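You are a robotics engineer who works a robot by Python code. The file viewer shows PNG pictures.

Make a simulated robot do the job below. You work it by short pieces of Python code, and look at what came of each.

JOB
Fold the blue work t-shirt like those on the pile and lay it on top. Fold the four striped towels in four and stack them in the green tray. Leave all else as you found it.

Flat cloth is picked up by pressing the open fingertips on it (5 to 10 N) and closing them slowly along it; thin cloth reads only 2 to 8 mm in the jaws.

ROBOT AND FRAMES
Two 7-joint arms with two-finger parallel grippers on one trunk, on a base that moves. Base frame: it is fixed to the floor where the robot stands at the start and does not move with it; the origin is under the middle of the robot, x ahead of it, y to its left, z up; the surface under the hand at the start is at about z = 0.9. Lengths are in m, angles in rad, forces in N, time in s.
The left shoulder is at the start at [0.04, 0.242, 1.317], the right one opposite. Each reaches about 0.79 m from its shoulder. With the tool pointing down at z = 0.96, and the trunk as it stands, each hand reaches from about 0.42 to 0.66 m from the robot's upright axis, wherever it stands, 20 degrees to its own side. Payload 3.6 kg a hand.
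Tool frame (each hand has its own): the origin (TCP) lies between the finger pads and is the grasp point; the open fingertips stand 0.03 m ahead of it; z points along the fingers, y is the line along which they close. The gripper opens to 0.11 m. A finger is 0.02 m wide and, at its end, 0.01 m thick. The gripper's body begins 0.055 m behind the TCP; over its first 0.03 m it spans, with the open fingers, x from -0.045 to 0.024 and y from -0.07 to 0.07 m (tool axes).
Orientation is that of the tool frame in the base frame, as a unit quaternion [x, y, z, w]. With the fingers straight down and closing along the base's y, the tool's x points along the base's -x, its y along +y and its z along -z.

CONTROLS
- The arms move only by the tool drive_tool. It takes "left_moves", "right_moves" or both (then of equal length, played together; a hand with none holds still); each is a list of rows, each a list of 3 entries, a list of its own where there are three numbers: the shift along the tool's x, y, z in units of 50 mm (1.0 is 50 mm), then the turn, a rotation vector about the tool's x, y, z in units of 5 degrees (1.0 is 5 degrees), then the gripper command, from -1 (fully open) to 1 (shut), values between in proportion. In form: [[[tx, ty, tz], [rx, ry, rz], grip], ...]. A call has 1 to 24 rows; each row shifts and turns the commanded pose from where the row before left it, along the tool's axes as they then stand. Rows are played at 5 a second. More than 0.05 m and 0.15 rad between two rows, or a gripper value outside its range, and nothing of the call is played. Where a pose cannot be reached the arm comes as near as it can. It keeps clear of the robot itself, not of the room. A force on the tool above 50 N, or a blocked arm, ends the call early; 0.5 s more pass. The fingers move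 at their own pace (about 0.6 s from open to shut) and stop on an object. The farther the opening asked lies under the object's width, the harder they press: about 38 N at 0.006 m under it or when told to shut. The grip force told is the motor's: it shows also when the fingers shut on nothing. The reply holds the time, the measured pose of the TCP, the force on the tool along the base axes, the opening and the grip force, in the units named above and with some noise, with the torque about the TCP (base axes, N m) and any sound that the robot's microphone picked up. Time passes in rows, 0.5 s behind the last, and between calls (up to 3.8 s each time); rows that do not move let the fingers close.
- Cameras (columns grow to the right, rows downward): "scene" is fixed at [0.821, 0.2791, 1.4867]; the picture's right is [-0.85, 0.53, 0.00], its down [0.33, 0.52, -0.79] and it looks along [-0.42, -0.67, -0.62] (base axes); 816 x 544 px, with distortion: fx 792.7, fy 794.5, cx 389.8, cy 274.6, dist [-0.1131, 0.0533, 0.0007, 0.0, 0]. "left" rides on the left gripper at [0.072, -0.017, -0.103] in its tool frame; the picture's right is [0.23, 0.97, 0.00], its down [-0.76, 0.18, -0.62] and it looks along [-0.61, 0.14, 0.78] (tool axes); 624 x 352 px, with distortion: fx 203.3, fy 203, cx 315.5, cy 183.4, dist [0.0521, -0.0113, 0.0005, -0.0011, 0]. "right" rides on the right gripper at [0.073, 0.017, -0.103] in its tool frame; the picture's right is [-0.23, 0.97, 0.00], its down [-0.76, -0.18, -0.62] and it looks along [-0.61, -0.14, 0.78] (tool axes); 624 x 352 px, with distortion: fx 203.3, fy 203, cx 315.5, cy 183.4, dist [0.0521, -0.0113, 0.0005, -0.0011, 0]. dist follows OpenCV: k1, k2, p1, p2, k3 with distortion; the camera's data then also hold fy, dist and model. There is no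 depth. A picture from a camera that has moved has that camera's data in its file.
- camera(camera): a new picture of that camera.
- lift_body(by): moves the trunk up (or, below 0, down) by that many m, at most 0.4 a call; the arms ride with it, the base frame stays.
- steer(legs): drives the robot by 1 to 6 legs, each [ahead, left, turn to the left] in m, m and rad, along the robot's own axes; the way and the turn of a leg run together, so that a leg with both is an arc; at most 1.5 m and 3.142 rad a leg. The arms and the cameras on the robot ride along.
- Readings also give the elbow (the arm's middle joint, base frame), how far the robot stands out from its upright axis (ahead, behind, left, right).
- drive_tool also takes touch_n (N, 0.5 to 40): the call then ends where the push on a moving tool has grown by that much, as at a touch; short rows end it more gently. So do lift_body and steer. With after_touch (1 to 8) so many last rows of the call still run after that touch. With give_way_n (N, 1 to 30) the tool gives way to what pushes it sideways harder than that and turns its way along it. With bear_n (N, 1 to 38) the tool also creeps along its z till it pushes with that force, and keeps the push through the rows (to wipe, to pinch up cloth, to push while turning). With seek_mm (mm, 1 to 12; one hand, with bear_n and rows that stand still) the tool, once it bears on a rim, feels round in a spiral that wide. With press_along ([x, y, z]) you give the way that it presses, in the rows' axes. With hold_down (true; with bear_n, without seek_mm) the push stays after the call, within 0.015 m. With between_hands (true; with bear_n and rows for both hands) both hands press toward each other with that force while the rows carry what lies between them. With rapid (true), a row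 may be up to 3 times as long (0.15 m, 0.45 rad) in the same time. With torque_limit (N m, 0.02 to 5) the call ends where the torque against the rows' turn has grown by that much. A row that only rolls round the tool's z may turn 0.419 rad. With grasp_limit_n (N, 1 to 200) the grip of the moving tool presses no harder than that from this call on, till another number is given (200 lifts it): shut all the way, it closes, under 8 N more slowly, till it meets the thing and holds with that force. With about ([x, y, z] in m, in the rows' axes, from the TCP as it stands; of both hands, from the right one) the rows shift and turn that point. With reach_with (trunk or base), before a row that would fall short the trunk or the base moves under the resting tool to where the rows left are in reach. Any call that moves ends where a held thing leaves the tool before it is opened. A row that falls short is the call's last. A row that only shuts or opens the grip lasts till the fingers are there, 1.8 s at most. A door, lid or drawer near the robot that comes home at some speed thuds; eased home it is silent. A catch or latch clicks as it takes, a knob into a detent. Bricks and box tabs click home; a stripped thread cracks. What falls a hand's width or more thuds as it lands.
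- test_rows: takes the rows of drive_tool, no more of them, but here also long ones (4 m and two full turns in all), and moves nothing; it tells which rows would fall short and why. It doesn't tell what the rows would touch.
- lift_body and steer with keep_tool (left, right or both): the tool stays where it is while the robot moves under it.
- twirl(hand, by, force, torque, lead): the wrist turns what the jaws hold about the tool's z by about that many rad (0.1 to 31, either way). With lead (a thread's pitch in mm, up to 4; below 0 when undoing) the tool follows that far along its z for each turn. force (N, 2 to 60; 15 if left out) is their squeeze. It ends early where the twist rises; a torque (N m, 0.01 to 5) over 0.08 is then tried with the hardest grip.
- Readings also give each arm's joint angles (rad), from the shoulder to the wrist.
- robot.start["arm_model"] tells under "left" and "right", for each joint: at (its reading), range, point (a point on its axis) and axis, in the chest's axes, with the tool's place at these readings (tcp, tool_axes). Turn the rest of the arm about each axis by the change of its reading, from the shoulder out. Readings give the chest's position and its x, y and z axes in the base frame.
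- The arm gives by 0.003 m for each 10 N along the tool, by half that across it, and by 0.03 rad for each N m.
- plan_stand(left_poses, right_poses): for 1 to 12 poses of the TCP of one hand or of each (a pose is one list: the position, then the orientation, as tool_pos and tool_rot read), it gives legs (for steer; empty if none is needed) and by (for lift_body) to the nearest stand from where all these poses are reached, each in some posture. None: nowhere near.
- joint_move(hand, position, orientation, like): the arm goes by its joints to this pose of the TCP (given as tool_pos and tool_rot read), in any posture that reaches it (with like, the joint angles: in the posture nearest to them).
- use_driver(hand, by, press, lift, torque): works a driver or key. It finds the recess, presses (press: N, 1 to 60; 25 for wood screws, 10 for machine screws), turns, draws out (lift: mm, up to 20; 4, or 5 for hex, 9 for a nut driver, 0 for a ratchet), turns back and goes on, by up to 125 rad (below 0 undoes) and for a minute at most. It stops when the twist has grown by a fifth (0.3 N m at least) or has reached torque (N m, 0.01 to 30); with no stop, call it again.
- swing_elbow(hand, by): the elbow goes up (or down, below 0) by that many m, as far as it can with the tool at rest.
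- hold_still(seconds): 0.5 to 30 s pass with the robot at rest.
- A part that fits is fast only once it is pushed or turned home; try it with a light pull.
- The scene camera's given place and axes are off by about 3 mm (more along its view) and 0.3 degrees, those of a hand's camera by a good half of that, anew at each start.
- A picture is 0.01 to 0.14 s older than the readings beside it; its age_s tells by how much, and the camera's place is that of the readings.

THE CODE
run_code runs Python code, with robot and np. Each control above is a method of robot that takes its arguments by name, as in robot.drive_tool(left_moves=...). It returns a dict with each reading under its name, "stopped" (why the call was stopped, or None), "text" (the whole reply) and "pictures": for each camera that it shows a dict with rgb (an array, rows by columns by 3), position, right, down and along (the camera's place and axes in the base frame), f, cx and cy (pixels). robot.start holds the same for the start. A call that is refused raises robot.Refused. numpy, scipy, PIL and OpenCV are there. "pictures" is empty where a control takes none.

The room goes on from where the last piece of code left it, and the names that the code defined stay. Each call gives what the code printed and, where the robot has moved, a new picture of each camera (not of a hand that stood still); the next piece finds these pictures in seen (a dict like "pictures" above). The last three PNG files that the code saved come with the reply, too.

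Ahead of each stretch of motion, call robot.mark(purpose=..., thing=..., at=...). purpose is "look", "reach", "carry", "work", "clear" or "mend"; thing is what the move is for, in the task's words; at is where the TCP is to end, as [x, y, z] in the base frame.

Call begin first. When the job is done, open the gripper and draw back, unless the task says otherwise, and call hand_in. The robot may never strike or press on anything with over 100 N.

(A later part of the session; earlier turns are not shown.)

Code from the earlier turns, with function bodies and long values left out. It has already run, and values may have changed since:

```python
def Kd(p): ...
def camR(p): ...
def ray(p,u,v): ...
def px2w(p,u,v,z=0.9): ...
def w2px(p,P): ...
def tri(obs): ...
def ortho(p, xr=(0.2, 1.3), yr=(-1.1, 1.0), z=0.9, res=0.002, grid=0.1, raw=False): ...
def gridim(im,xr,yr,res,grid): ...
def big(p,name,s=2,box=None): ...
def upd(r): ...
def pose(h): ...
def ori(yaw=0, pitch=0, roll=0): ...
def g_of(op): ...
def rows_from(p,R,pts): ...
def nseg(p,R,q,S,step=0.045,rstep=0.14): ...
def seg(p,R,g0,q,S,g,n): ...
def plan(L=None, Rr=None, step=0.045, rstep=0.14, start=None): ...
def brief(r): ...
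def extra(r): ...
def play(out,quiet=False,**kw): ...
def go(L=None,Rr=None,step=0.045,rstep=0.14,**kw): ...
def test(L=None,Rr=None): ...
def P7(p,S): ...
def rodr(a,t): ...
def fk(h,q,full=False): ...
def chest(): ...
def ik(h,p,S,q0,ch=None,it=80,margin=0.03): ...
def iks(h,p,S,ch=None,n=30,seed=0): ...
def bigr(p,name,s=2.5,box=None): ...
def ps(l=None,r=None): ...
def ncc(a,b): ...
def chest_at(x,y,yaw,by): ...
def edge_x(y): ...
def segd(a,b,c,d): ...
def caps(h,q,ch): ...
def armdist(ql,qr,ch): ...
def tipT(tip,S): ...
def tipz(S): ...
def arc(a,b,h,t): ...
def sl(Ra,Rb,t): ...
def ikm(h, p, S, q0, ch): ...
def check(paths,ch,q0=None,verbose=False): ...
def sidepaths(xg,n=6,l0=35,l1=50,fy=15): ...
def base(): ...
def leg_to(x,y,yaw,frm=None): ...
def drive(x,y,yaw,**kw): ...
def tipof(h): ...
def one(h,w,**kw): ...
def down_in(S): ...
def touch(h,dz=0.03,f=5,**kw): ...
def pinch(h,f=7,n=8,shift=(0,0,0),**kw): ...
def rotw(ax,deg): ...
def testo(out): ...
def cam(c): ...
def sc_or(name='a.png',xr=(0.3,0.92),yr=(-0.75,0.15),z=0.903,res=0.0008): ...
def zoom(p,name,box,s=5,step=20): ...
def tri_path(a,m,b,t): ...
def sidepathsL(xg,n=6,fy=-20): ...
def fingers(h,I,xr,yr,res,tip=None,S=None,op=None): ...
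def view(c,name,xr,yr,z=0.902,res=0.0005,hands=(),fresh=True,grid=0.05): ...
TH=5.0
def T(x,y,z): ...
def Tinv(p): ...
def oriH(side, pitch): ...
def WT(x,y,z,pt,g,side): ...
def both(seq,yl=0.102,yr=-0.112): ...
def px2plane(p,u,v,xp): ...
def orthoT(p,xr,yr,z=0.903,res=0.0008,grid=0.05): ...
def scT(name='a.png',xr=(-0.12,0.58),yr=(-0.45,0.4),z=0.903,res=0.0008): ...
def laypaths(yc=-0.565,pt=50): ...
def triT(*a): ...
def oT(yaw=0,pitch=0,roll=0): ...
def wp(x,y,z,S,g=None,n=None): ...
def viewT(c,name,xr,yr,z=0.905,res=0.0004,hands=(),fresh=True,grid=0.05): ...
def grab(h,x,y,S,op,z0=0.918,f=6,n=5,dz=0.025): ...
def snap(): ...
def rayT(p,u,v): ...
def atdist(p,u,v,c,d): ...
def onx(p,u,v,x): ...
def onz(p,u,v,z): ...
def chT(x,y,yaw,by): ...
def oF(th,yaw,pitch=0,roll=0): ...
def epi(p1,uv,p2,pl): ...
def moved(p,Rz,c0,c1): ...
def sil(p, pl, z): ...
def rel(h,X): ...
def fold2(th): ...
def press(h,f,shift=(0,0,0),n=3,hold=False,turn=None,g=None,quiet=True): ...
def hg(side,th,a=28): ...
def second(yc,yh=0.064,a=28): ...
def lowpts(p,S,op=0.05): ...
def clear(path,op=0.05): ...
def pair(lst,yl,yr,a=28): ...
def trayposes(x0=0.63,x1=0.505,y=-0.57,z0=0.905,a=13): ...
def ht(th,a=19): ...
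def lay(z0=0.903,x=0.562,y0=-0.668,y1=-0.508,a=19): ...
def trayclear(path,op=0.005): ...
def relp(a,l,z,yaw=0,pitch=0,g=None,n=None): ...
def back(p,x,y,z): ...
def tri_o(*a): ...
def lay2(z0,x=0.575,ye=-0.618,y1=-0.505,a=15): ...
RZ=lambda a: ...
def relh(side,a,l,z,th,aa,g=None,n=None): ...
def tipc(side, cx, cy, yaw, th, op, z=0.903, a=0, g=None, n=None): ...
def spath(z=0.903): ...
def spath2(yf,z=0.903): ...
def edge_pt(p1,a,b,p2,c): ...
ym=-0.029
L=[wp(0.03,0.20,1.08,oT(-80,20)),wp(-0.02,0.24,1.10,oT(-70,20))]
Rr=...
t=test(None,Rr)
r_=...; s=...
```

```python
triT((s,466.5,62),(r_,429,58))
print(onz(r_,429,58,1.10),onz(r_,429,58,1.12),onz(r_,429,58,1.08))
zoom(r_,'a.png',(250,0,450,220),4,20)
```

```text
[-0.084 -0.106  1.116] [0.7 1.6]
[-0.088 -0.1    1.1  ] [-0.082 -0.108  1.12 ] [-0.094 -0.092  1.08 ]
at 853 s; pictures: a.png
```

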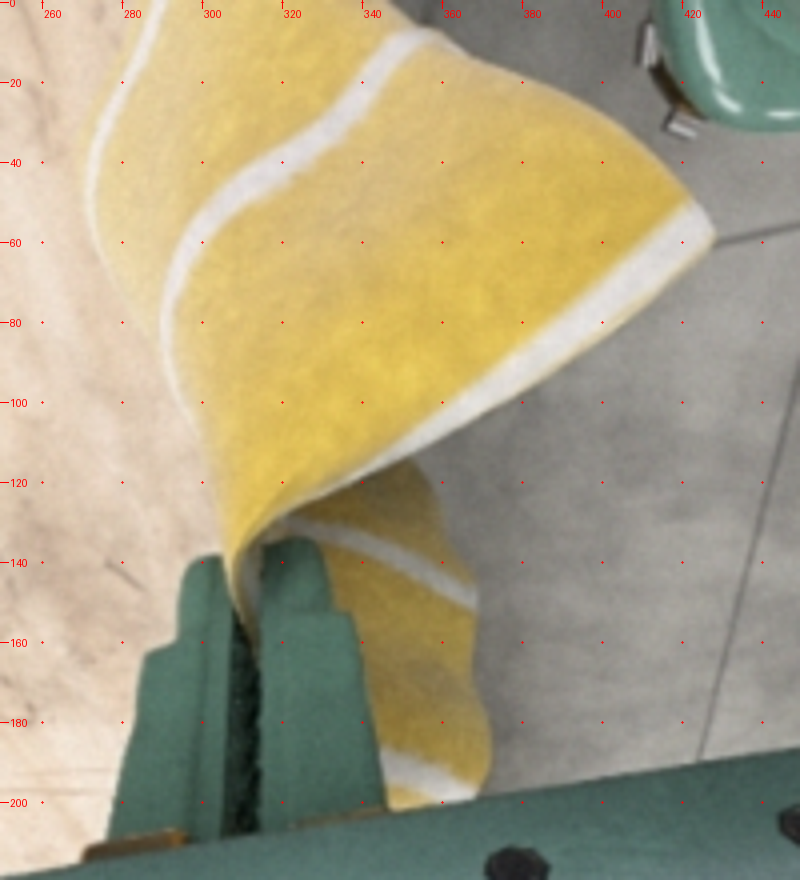

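```python
b=T(-0.288,-0.412,0.9);r=drive(b[0],b[1],TH+np.radians(56) if abs(TH)<1 else TH+56)
print(Tinv(tipof('left')), Tinv(tipof('right')), TH)
Rr=[wp(0.20,-0.16,1.14,RZ(12)*hg(-1,3,15)), wp(0.43,-0.38,1.14,RZ(-45)*hg(-1,-2,19)), wp(0.55,-0.57,1.135,RZ(-82)*hg(-1,-2,19)), wp(0.568,-0.636,1.12,ht(0,18))]
t=test(None,Rr)
```

```text
t=856.7 stopped=None
 left p=[ 0.063 -0.221  1.128] F=[-0.2 -0.2 -0.5] open=0.0160 gf=0.1
 right p=[ 0.341 -0.369  1.149] F=[-0.2  0.3  0.1] open=0.0031 gf=38.1
 base [ 0.108 -0.75 ] 61.8
[-0.272  0.106  1.1  ] [-0.02  -0.056  1.119] 5.0
every row is in reach
at 858 s; pictures: scene, right, left
```

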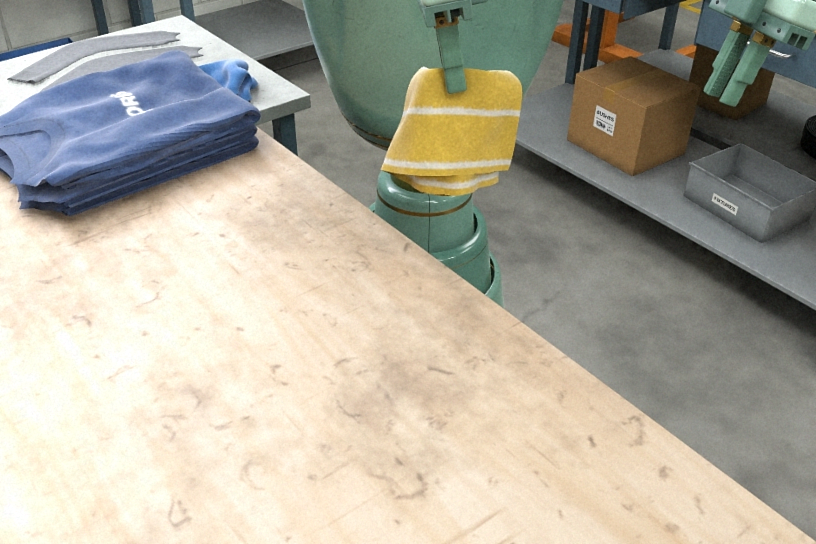

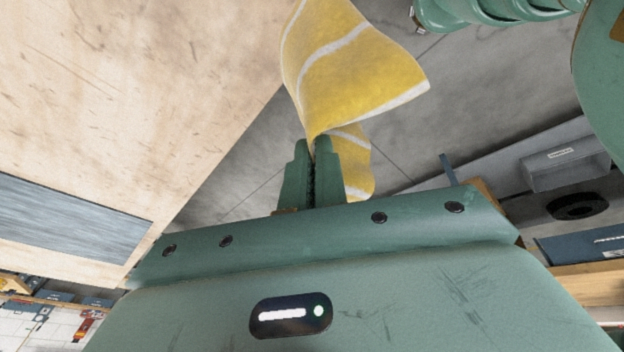

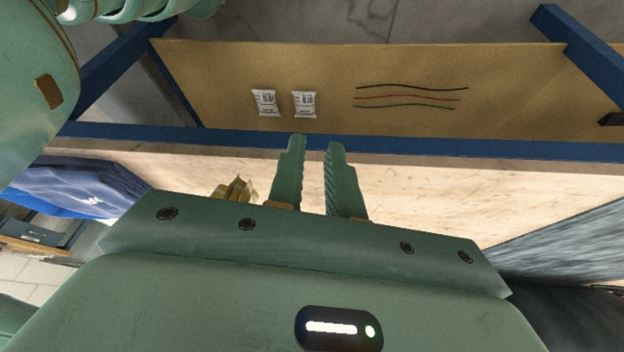

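```python
Rr=[wp(0.20,-0.16,1.14,RZ(12)*hg(-1,-4,22))]
t=test(None,Rr)
if 'every row' in t['text']:
    one('right',Rr)
    s,l,r_=snap()
    zoom(s,'a.png',(120,0,480,300),3,20)
```

```text
every row is in reach
  | right joints allow a turn about the tool's z of: [2.618, -4.363]
t=860.2 stopped=None
 left p=[ 0.062 -0.221  1.128] F=[-0.4 -0.2 -0.4] open=0.0160 gf=0.1
 right p=[ 0.571 -0.458  1.168] F=[-0.3  0.3  0. ] open=0.0031 gf=38.2
at 862 s; pictures: scene, right, a.png
```

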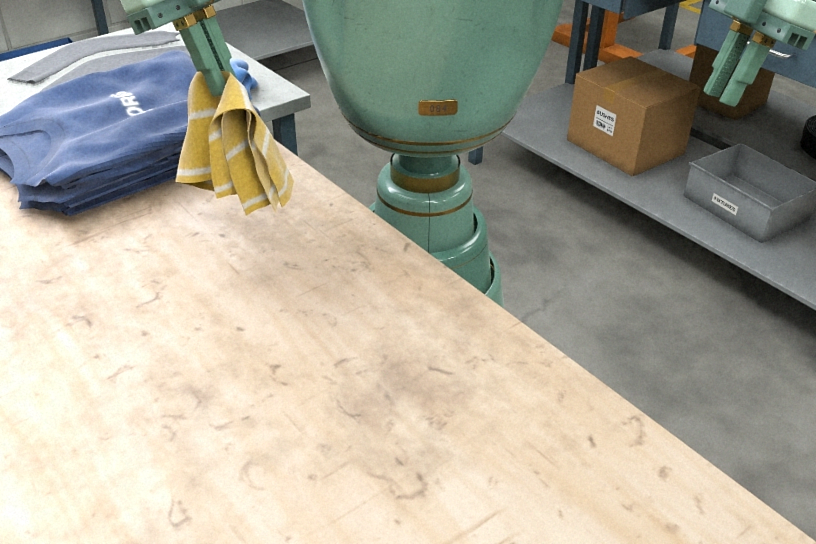

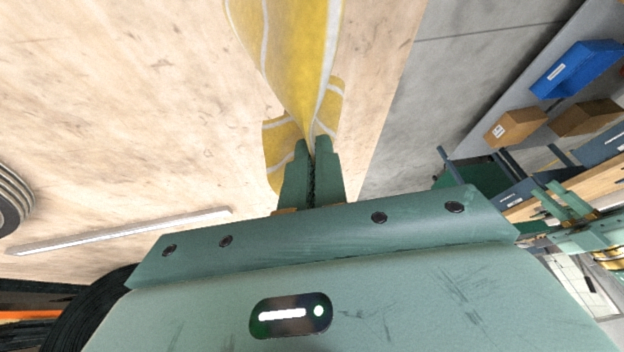

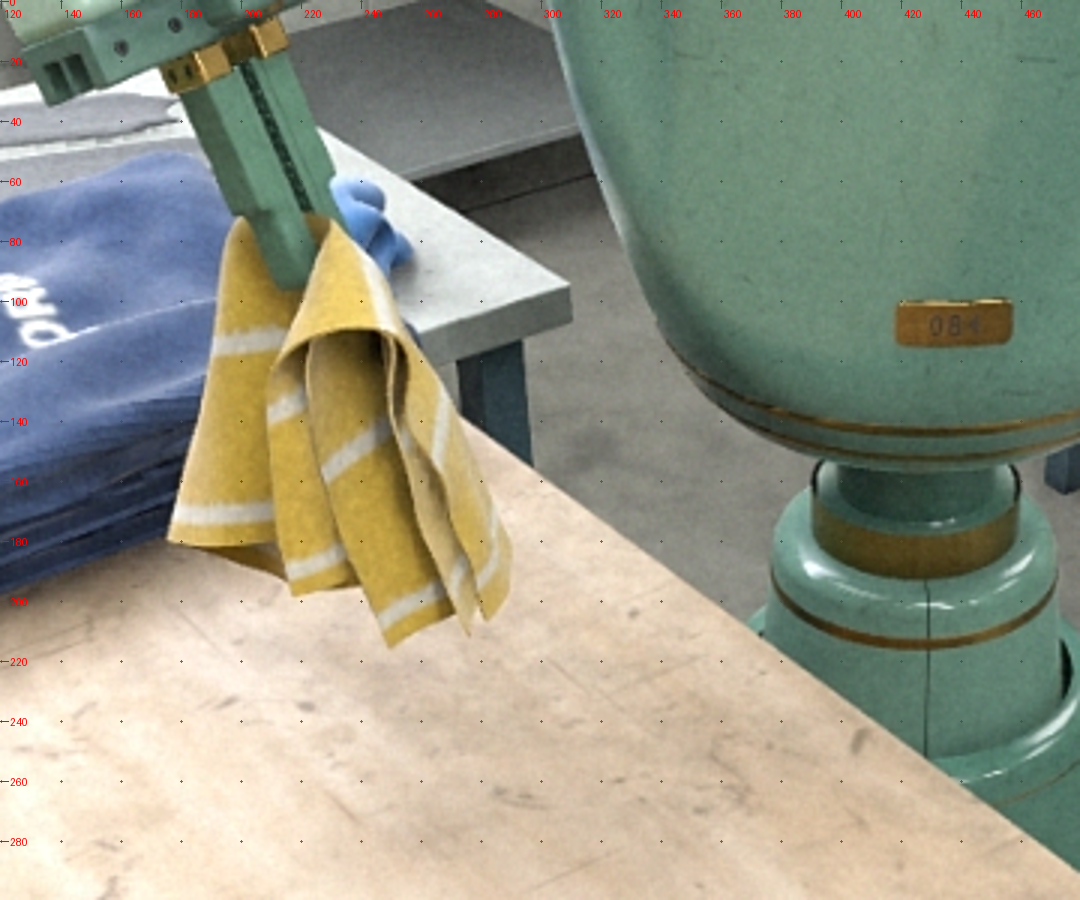

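```python
Rr=[wp(0.27,-0.22,1.14,RZ(-5)*hg(-1,4,13),None,5)]
t=test(None,Rr)
if 'every row' in t['text']:
    one('right',Rr)
    s,l,r_=snap()
    zoom(s,'a.png',(0,0,360,300),3,20)
```

```text
every row is in reach
  | right joints allow a turn about the tool's z of: [2.269, -4.363]
t=864.3 stopped=None
 left p=[ 0.063 -0.222  1.128] F=[-0.3 -0.1 -0.3] open=0.0160 gf=0.1
 right p=[ 0.64  -0.509  1.169] F=[0.1 0.  0. ] open=0.0031 gf=38.7
at 866 s; pictures: scene, right, a.png
```

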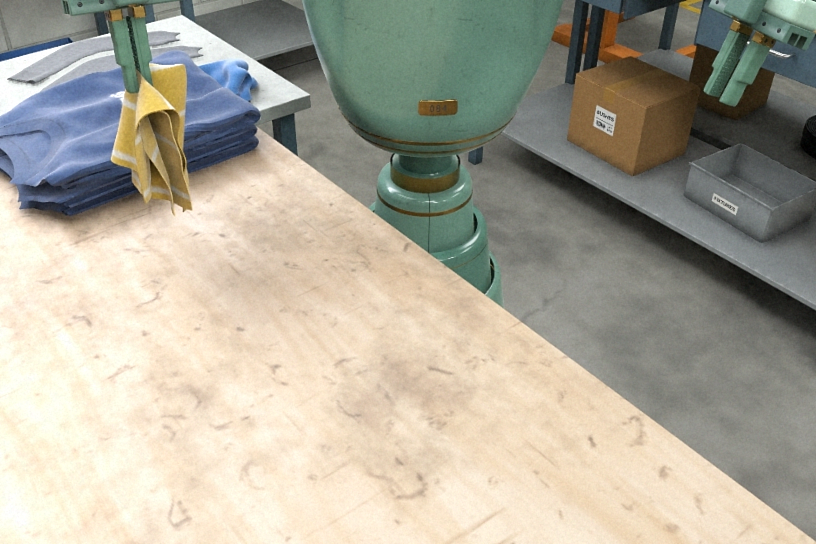

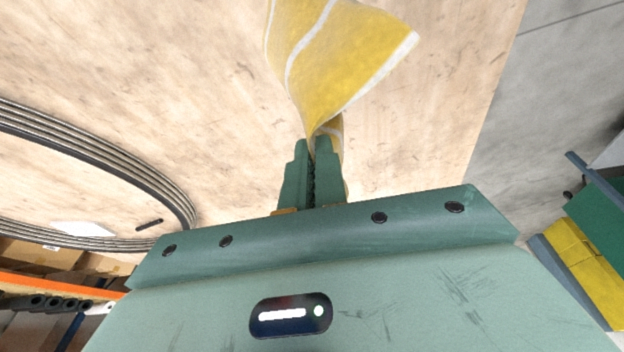

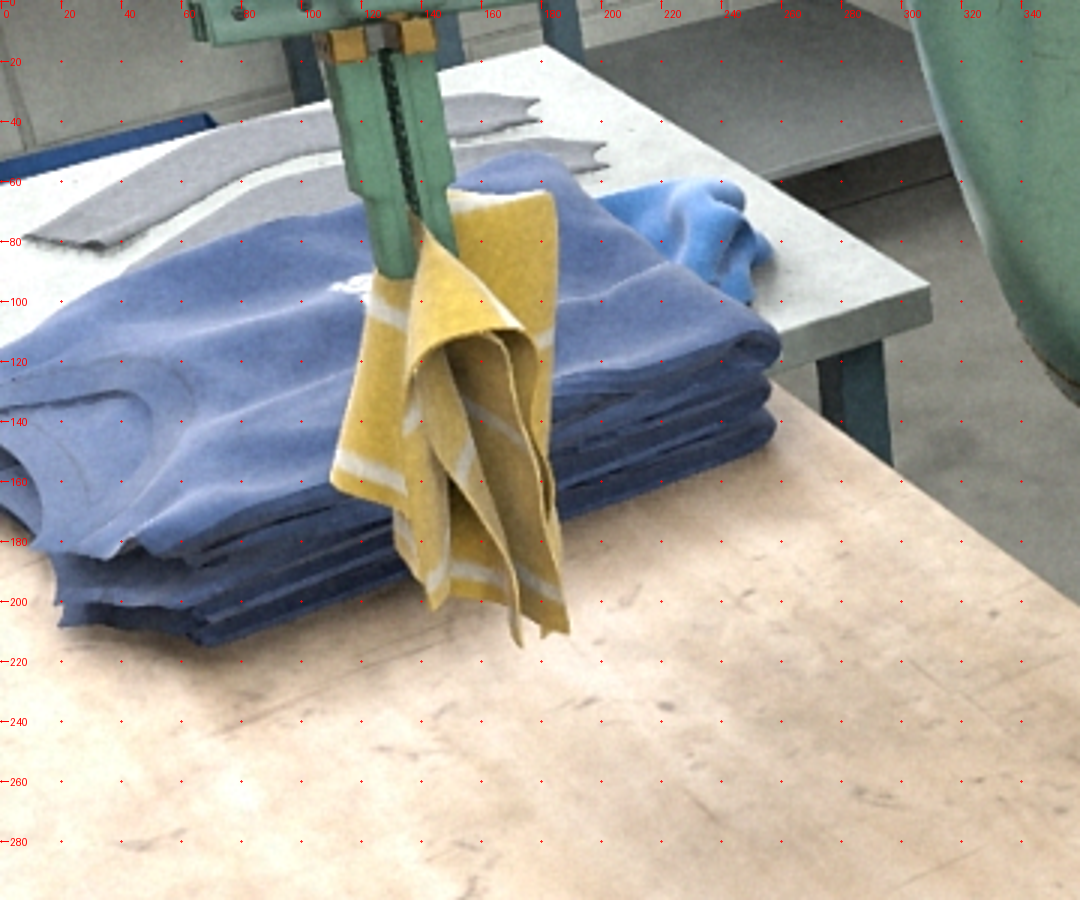

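```python
Rr=[wp(0.43,-0.38,1.14,RZ(-45)*hg(-1,2,17)), wp(0.55,-0.57,1.13,RZ(-82)*hg(-1,1,18)), wp(0.568,-0.636,1.11,ht(1,18),None,3)]
t=test(None,Rr)
if 'every row' in t['text']:
    one('right',Rr)
    print(Tinv(tipof('right')))
    r_=cam('right')
    zoom(r_,'a.png',(170,0,470,230),3.5,20)
    viewT('right','b.png',(0.42,0.72),(-0.75,-0.4),0.938,0.0005,fresh=False)
```

```text
every row is in reach
  | right joints allow a turn about the tool's z of: [2.094, -3.84]
t=869.4 stopped=None
 left p=[ 0.063 -0.222  1.128] F=[-0.4 -0.1 -0.4] open=0.0160 gf=0.1
 right p=[ 0.964 -0.888  1.139] F=[-0.3  0.2 -0.3] open=0.0031 gf=38.1
[ 0.568 -0.635  1.11 ]
at 870 s; pictures: scene, right, a.png, b.png
```

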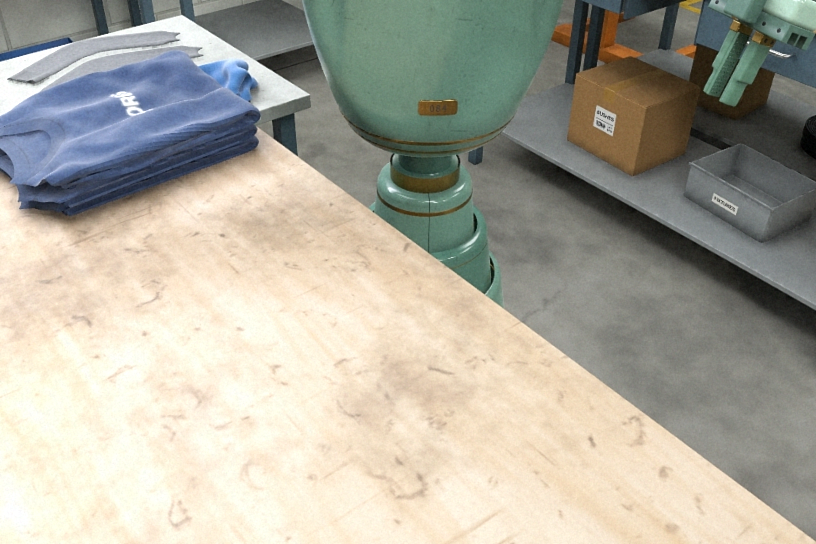

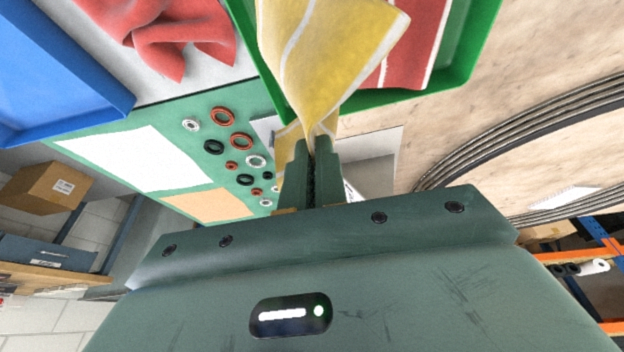

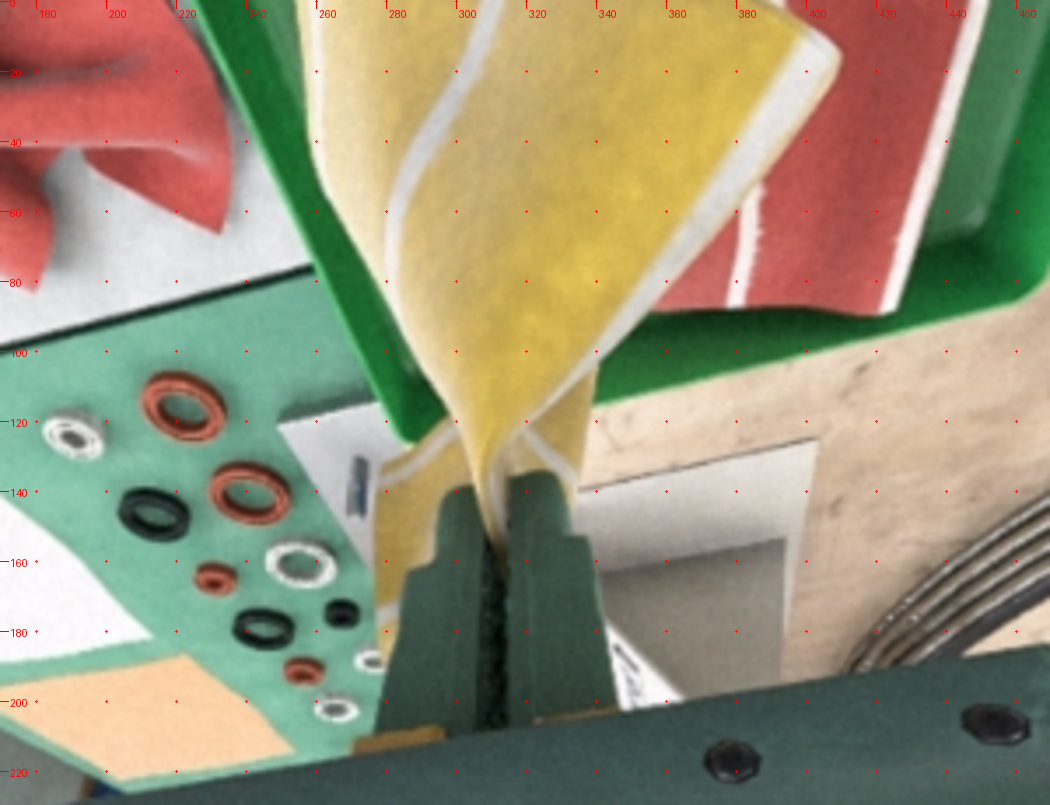

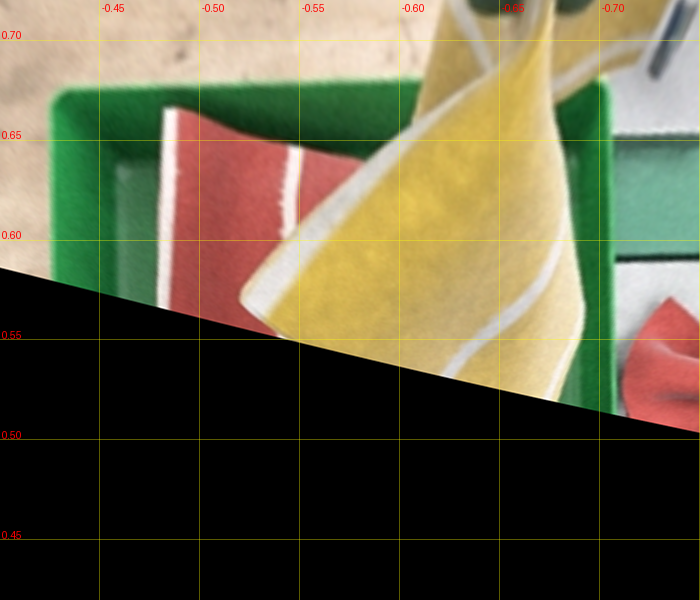

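```python
z0=0.935;x=0.574;ye=-0.624
W1=[wp(x,ye-0.014,z0+0.14,ht(-3,20.5),None,4),wp(x,ye-0.008,z0+0.118,ht(0,20),None,3),wp(x,ye+0.005,z0+0.108,ht(5,19),None,2)]
W2=[wp(x,ye+0.025,z0+0.096,ht(11,18),None,2),wp(x,ye+0.065,z0+0.066,ht(18,17),None,3),wp(x,-0.503,z0+0.020,ht(30,16),None,4)]
t=test(None,W1+W2);print(trayclear(W1+W2))
if 'every row' in t['text']:
    one('right',W1)
    print(Tinv(tipof('right')))
    r_=cam('right')
    zoom(r_,'a.png',(170,0,470,230),3.5,20)
```

```text
every row is in reach
0.03
  | right joints allow a turn about the tool's z of: [2.094, -3.665]
t=873.6 stopped=None
 left p=[ 0.063 -0.222  1.128] F=[-0.3  0.  -0.4] open=0.0160 gf=0.1
 right p=[ 0.969 -0.87   1.071] F=[-0.4 -0.2 -0.1] open=0.0031 gf=38.1
[ 0.574 -0.619  1.042]
at 875 s; pictures: scene, right, a.png
```

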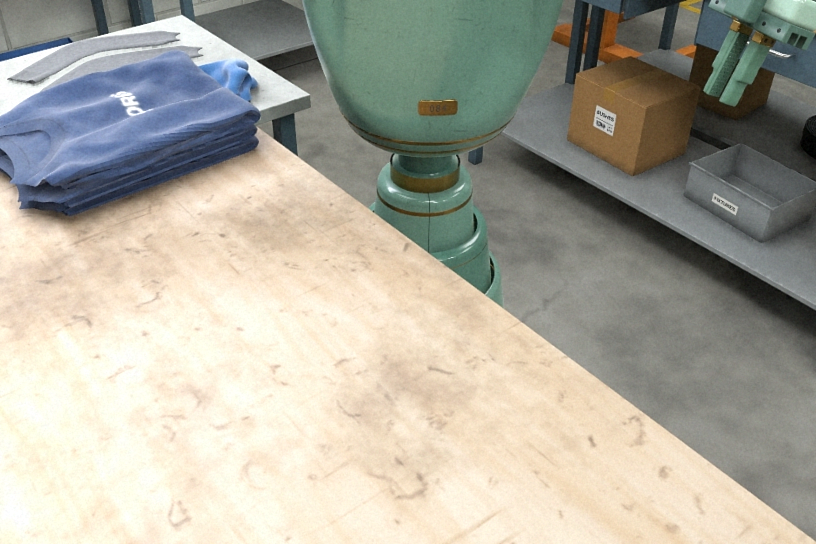

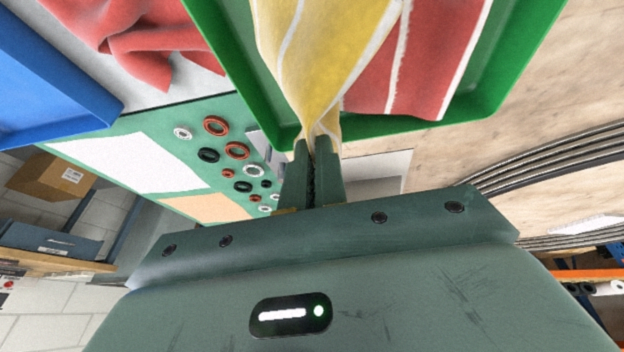

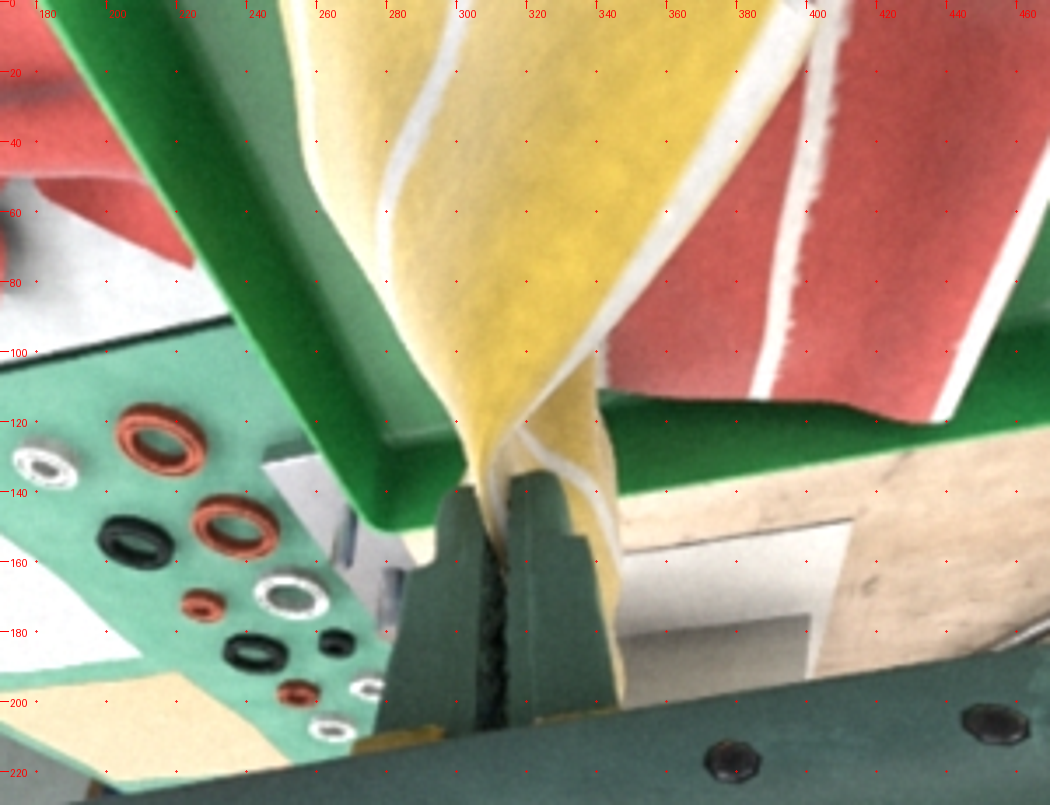

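```python
one('right',W2)
print(Tinv(tipof('right')))
r_=cam('right')
zoom(r_,'a.png',(120,0,470,230),3,20)
viewT('right','b.png',(0.42,0.72),(-0.75,-0.4),0.942,0.0005,fresh=False,hands=('right',))
```

```text
| right joints allow a turn about the tool's z of: [1.745, -4.014]
t=877.5 stopped=None
 left p=[ 0.064 -0.221  1.128] F=[-0.3  0.  -0.6] open=0.0160 gf=0.1
 right p=[ 0.96  -0.742  0.98 ] F=[-0.7 -0.5 -0.2] open=0.0031 gf=38.5
[ 0.575 -0.503  0.955]
at 878 s; pictures: scene, right, a.png, b.png
```

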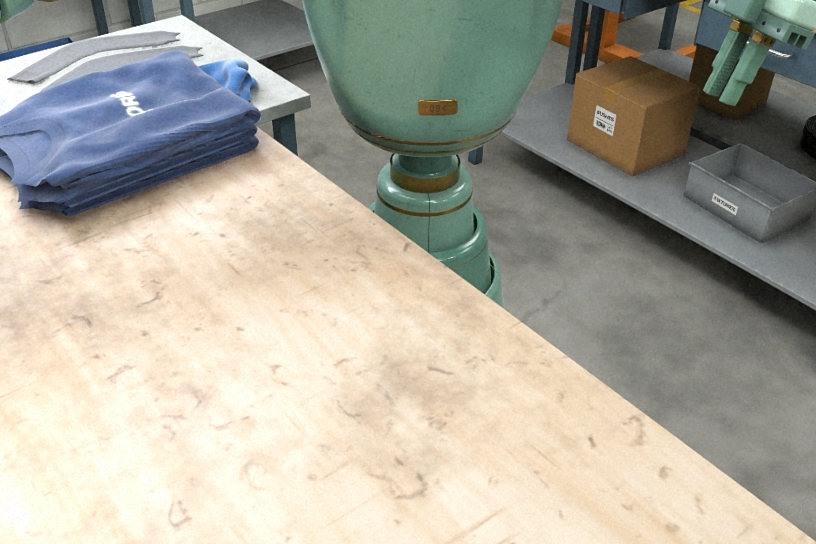

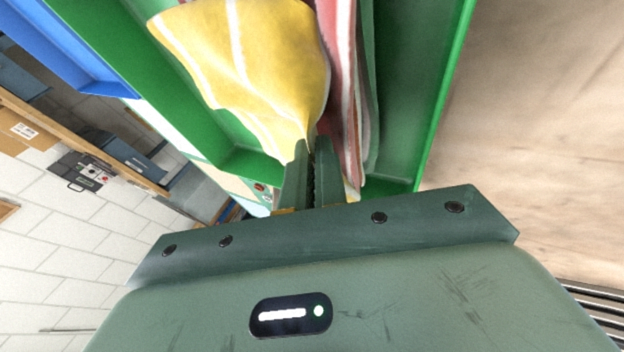

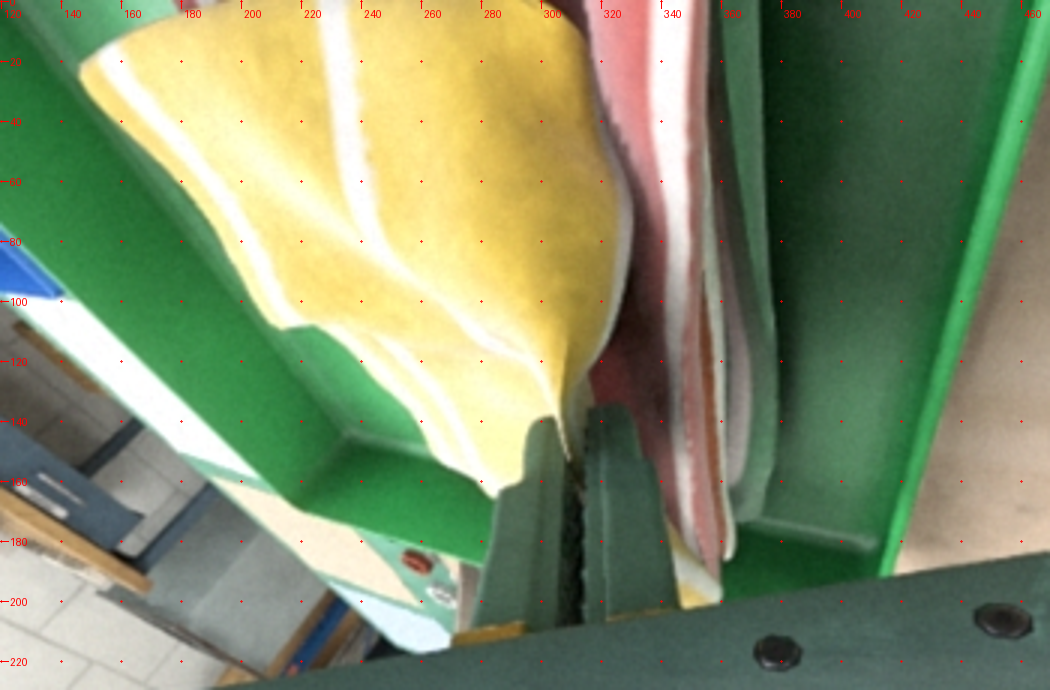

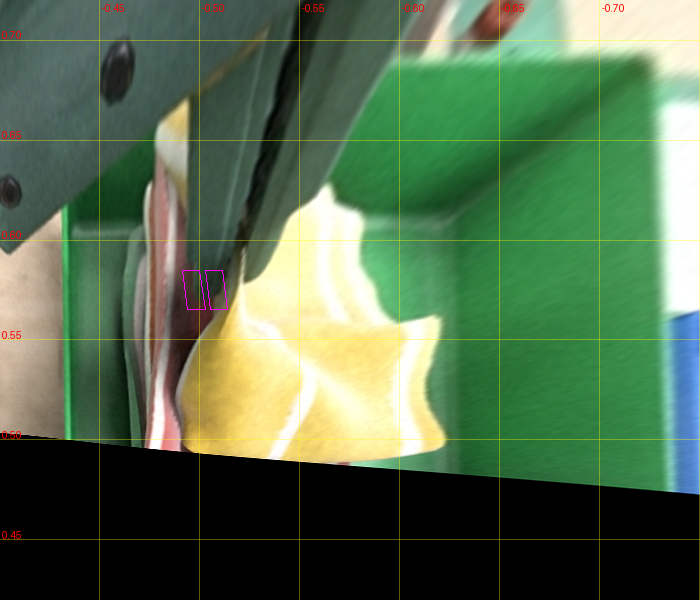

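```python
robot.mark(purpose='clear',thing='yellow striped towel (let go on the stack)',at=[float(v) for v in tipT(T(0.53,-0.55,1.10),ht(0,12))])
W=[wp(0.574,-0.501,0.956,ht(30,16),g_of(0.02),2),wp(0.572,-0.481,0.968,ht(30,16),None,2),wp(0.568,-0.464,0.993,ht(28,16),None,2),wp(0.55,-0.50,1.06,ht(10,14)),wp(0.53,-0.55,1.11,ht(0,12))]
t=test(None,W);print(trayclear(W,0.02))
if 'every row' in t['text']:
    one('right',W)
    print(Tinv(tipof('right')))
    r_=cam('right');Y1=r_
    zoom(r_,'a.png',(190,0,490,200),3.5,20)
    viewT('right','b.png',(0.42,0.72),(-0.75,-0.4),0.945,0.0005,fresh=False)
```

```text
every row is in reach
0.031
  | right joints allow a turn about the tool's z of: [1.745, -4.189]
t=880.3 stopped=None
 left p=[ 0.063 -0.222  1.128] F=[-0.3  0.1 -0.4] open=0.0160 gf=0.1
 right p=[ 0.922 -0.807  1.139] F=[-0.3  0.1  0. ] open=0.0202 gf=0.1
[ 0.53 -0.55  1.11]
at 880 s; pictures: scene, right, a.png, b.png
```

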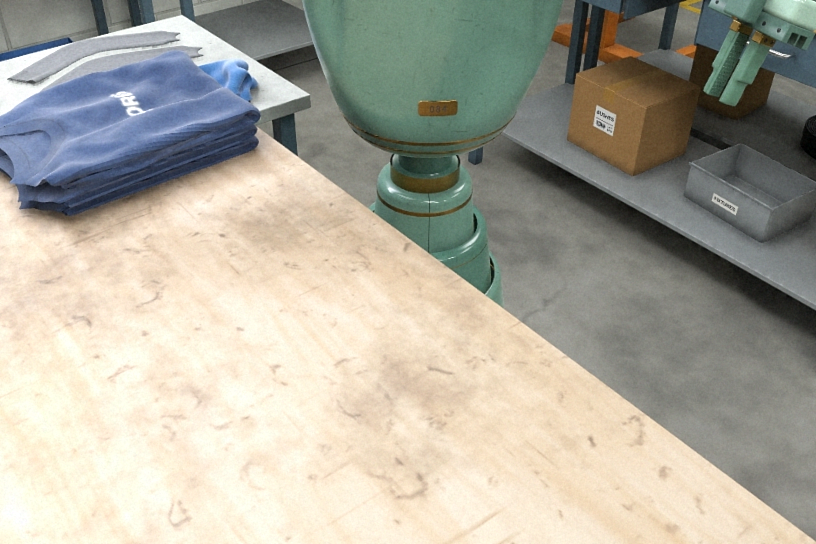

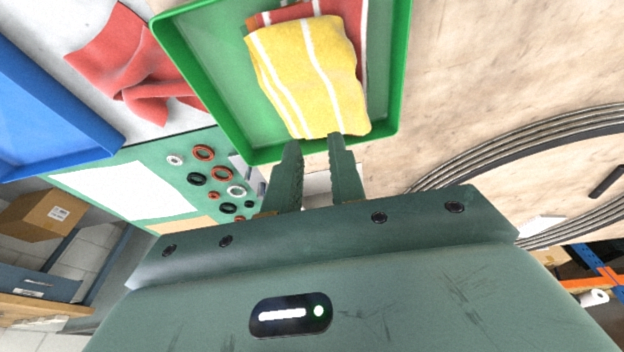

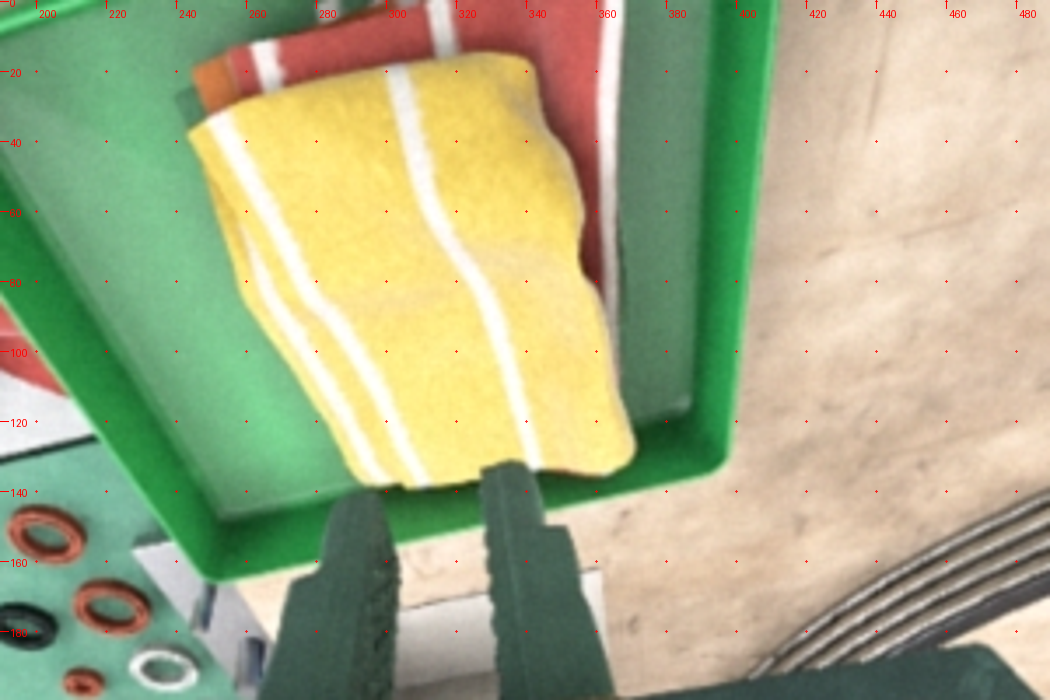

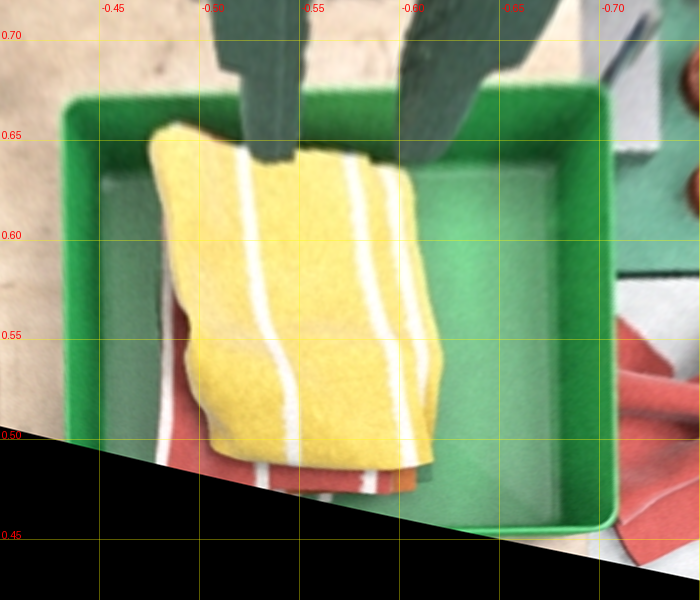

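```python
robot.mark(purpose='reach',thing='yellow striped towel (near end, to smooth the ridge out)',at=[float(v) for v in tipT(T(0.512,-0.556,0.94),ht(0,10))])
W=[wp(0.512,-0.556,1.0,ht(0,10),g_of(0.05),4)]
t=test(None,W+[wp(0.512,-0.556,0.935,ht(0,10)),wp(0.495,-0.54,0.935,ht(0,10))]);print(trayclear([wp(0.512,-0.556,0.935,ht(0,10)),wp(0.495,-0.54,0.935,ht(0,10))],0.05))
if 'every row' in t['text']:
    one('right',W)
    print(Tinv(tipof('right')))
    Y2=cam('right')
    zoom(Y2,'a.png',(170,0,470,220),3.5,20)
    zoom(Y1,'c.png',(220,0,400,150),5.5,10)
```

```text
every row is in reach
0.0595
  | right joints allow a turn about the tool's z of: [1.92, -4.014]
t=881.6 stopped=None
 left p=[ 0.063 -0.222  1.128] F=[-0.3 -0.1 -0.5] open=0.0160 gf=0.0
 right p=[ 0.906 -0.815  1.029] F=[-0.1  0.2  0.2] open=0.0501 gf=0.1
[ 0.512 -0.556  0.999]
at 882 s; pictures: scene, right, a.png, c.png
```

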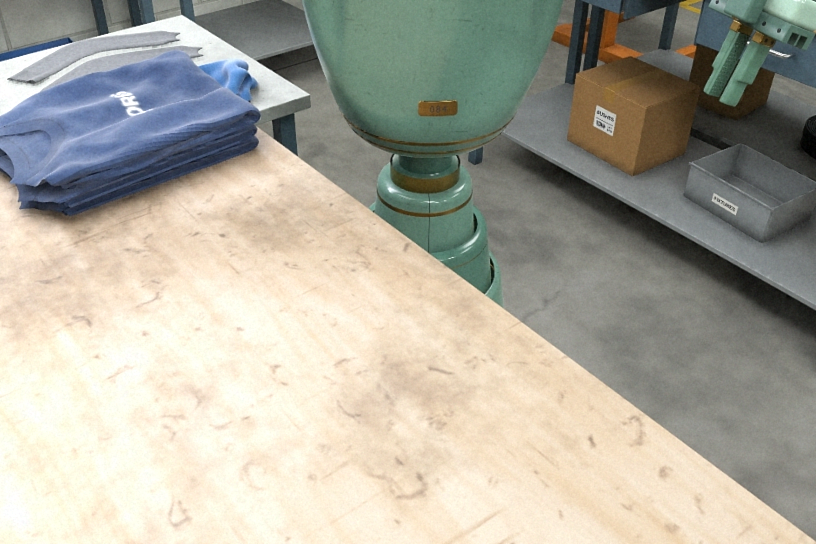

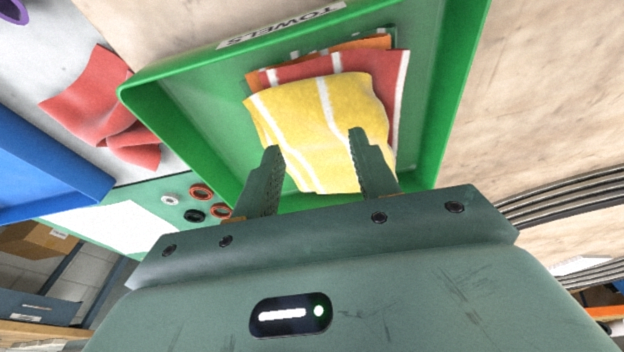

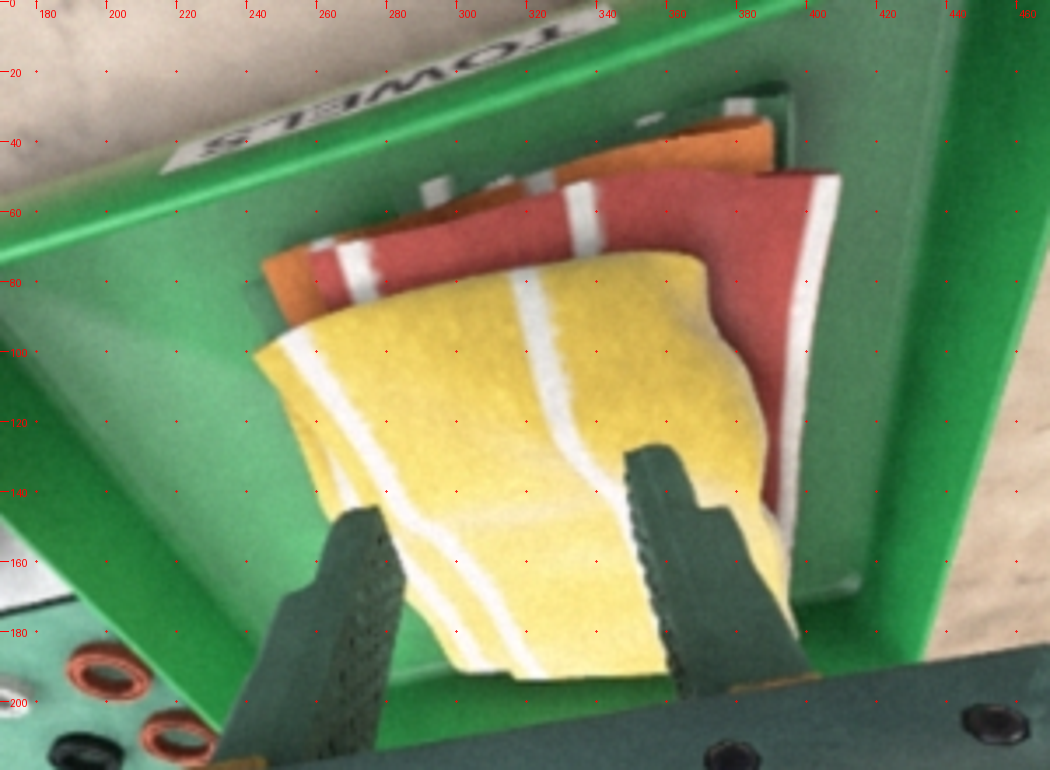

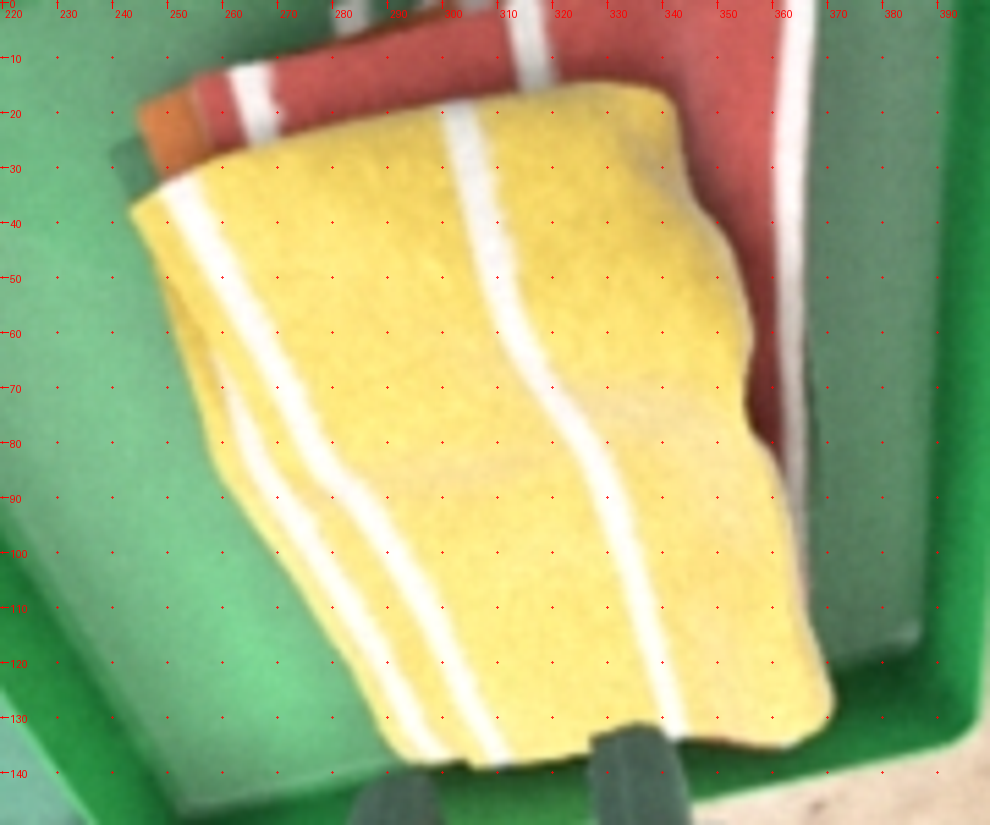

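```python
P={'y near free corner':((243,37.5),(242,101.5)),'y near top stripe':((252,33),(254,94.5)),'y near mid stripe':((303,18),(319.5,77)),'y near fold corner':((340,17),(369,74)),
'y far top stripe':((310,139),(322,193.5)),'y far 2nd stripe':((298,138),(307,191)),'ridge top stripe':((281,86),(290,149)),'ridge mid':((317,69),(337,132)),
'red top stripe':((265,11.5),(271,69)),'red corner':((254.5,13.5),(257,72)),'orange corner':((244.5,19),(244.5,74))}
for k,(a,b) in P.items():
    print(k,end=' ');triT((Y1,*a),(Y2,*b))
orthoT(Y2,(0.42,0.72),(-0.75,-0.4),0.945,0.0005).save('b.png')
```

```text
y near free corner [ 0.492 -0.619  0.934] [0.5 0.7]
y near top stripe [ 0.492 -0.609  0.925] [0.7 0.9]
y near mid stripe [ 0.491 -0.546  0.928] [0.7 0.9]
y near fold corner [ 0.498 -0.505  0.931] [1.3 1.7]
y far top stripe [ 0.663 -0.579  0.919] [0.4 0.5]
y far 2nd stripe [ 0.663 -0.603  0.909] [0.1 0.1]
ridge top stripe [ 0.552 -0.594  0.938] [0.8 1. ]
ridge mid [ 0.54  -0.54   0.943] [1.3 1.6]
red top stripe [ 0.479 -0.588  0.914] [0.8 1. ]
red corner [ 0.478 -0.6    0.916] [0.5 0.7]
orange corner [ 0.483 -0.619  0.896] [0.4 0.5]
at 882 s; pictures: b.png
```

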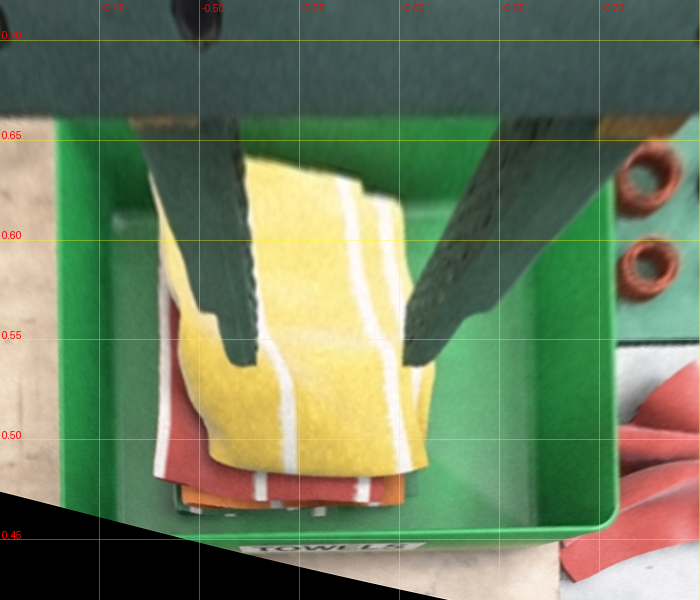

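```python
one('right',[wp(0.514,-0.557,0.94,ht(0,8),None,3)])
r=touch('right',0.024,1.2)
print(Tinv(tipof('right')))
Y3=cam('right')
zoom(Y3,'a.png',(150,20,480,220),3.2,20)
```

```text
| right joints allow a turn about the tool's z of: [2.094, -3.84]
t=882.7 stopped=None
 left p=[ 0.063 -0.222  1.128] F=[-0.3  0.  -0.4] open=0.0160 gf=0.0
 right p=[ 0.91  -0.816  0.97 ] F=[-0.4  0.1  0.1] open=0.0501 gf=0.1
  | right joints allow a turn about the tool's z of: [2.094, -3.84] | stopped in row 4 (right hand): the force on the tool changed by as much as was asked; the commanded pose now lies on the row's line, as far along as the tool got
t=884.2 stopped=stopped in row 4 (right hand): the force on the tool changed by as much as was asked; the commanded pose now lies on the row's line, as far along as the tool got
 left p=[ 0.063 -0.222  1.128] F=[-0.4  0.  -0.5] open=0.0160 gf=0.0
 right p=[ 0.91  -0.816  0.953] F=[-0.4  0.   0.6] open=0.0501 gf=0.0
[ 0.515 -0.557  0.923]
at 884 s; pictures: scene, right, a.png
```

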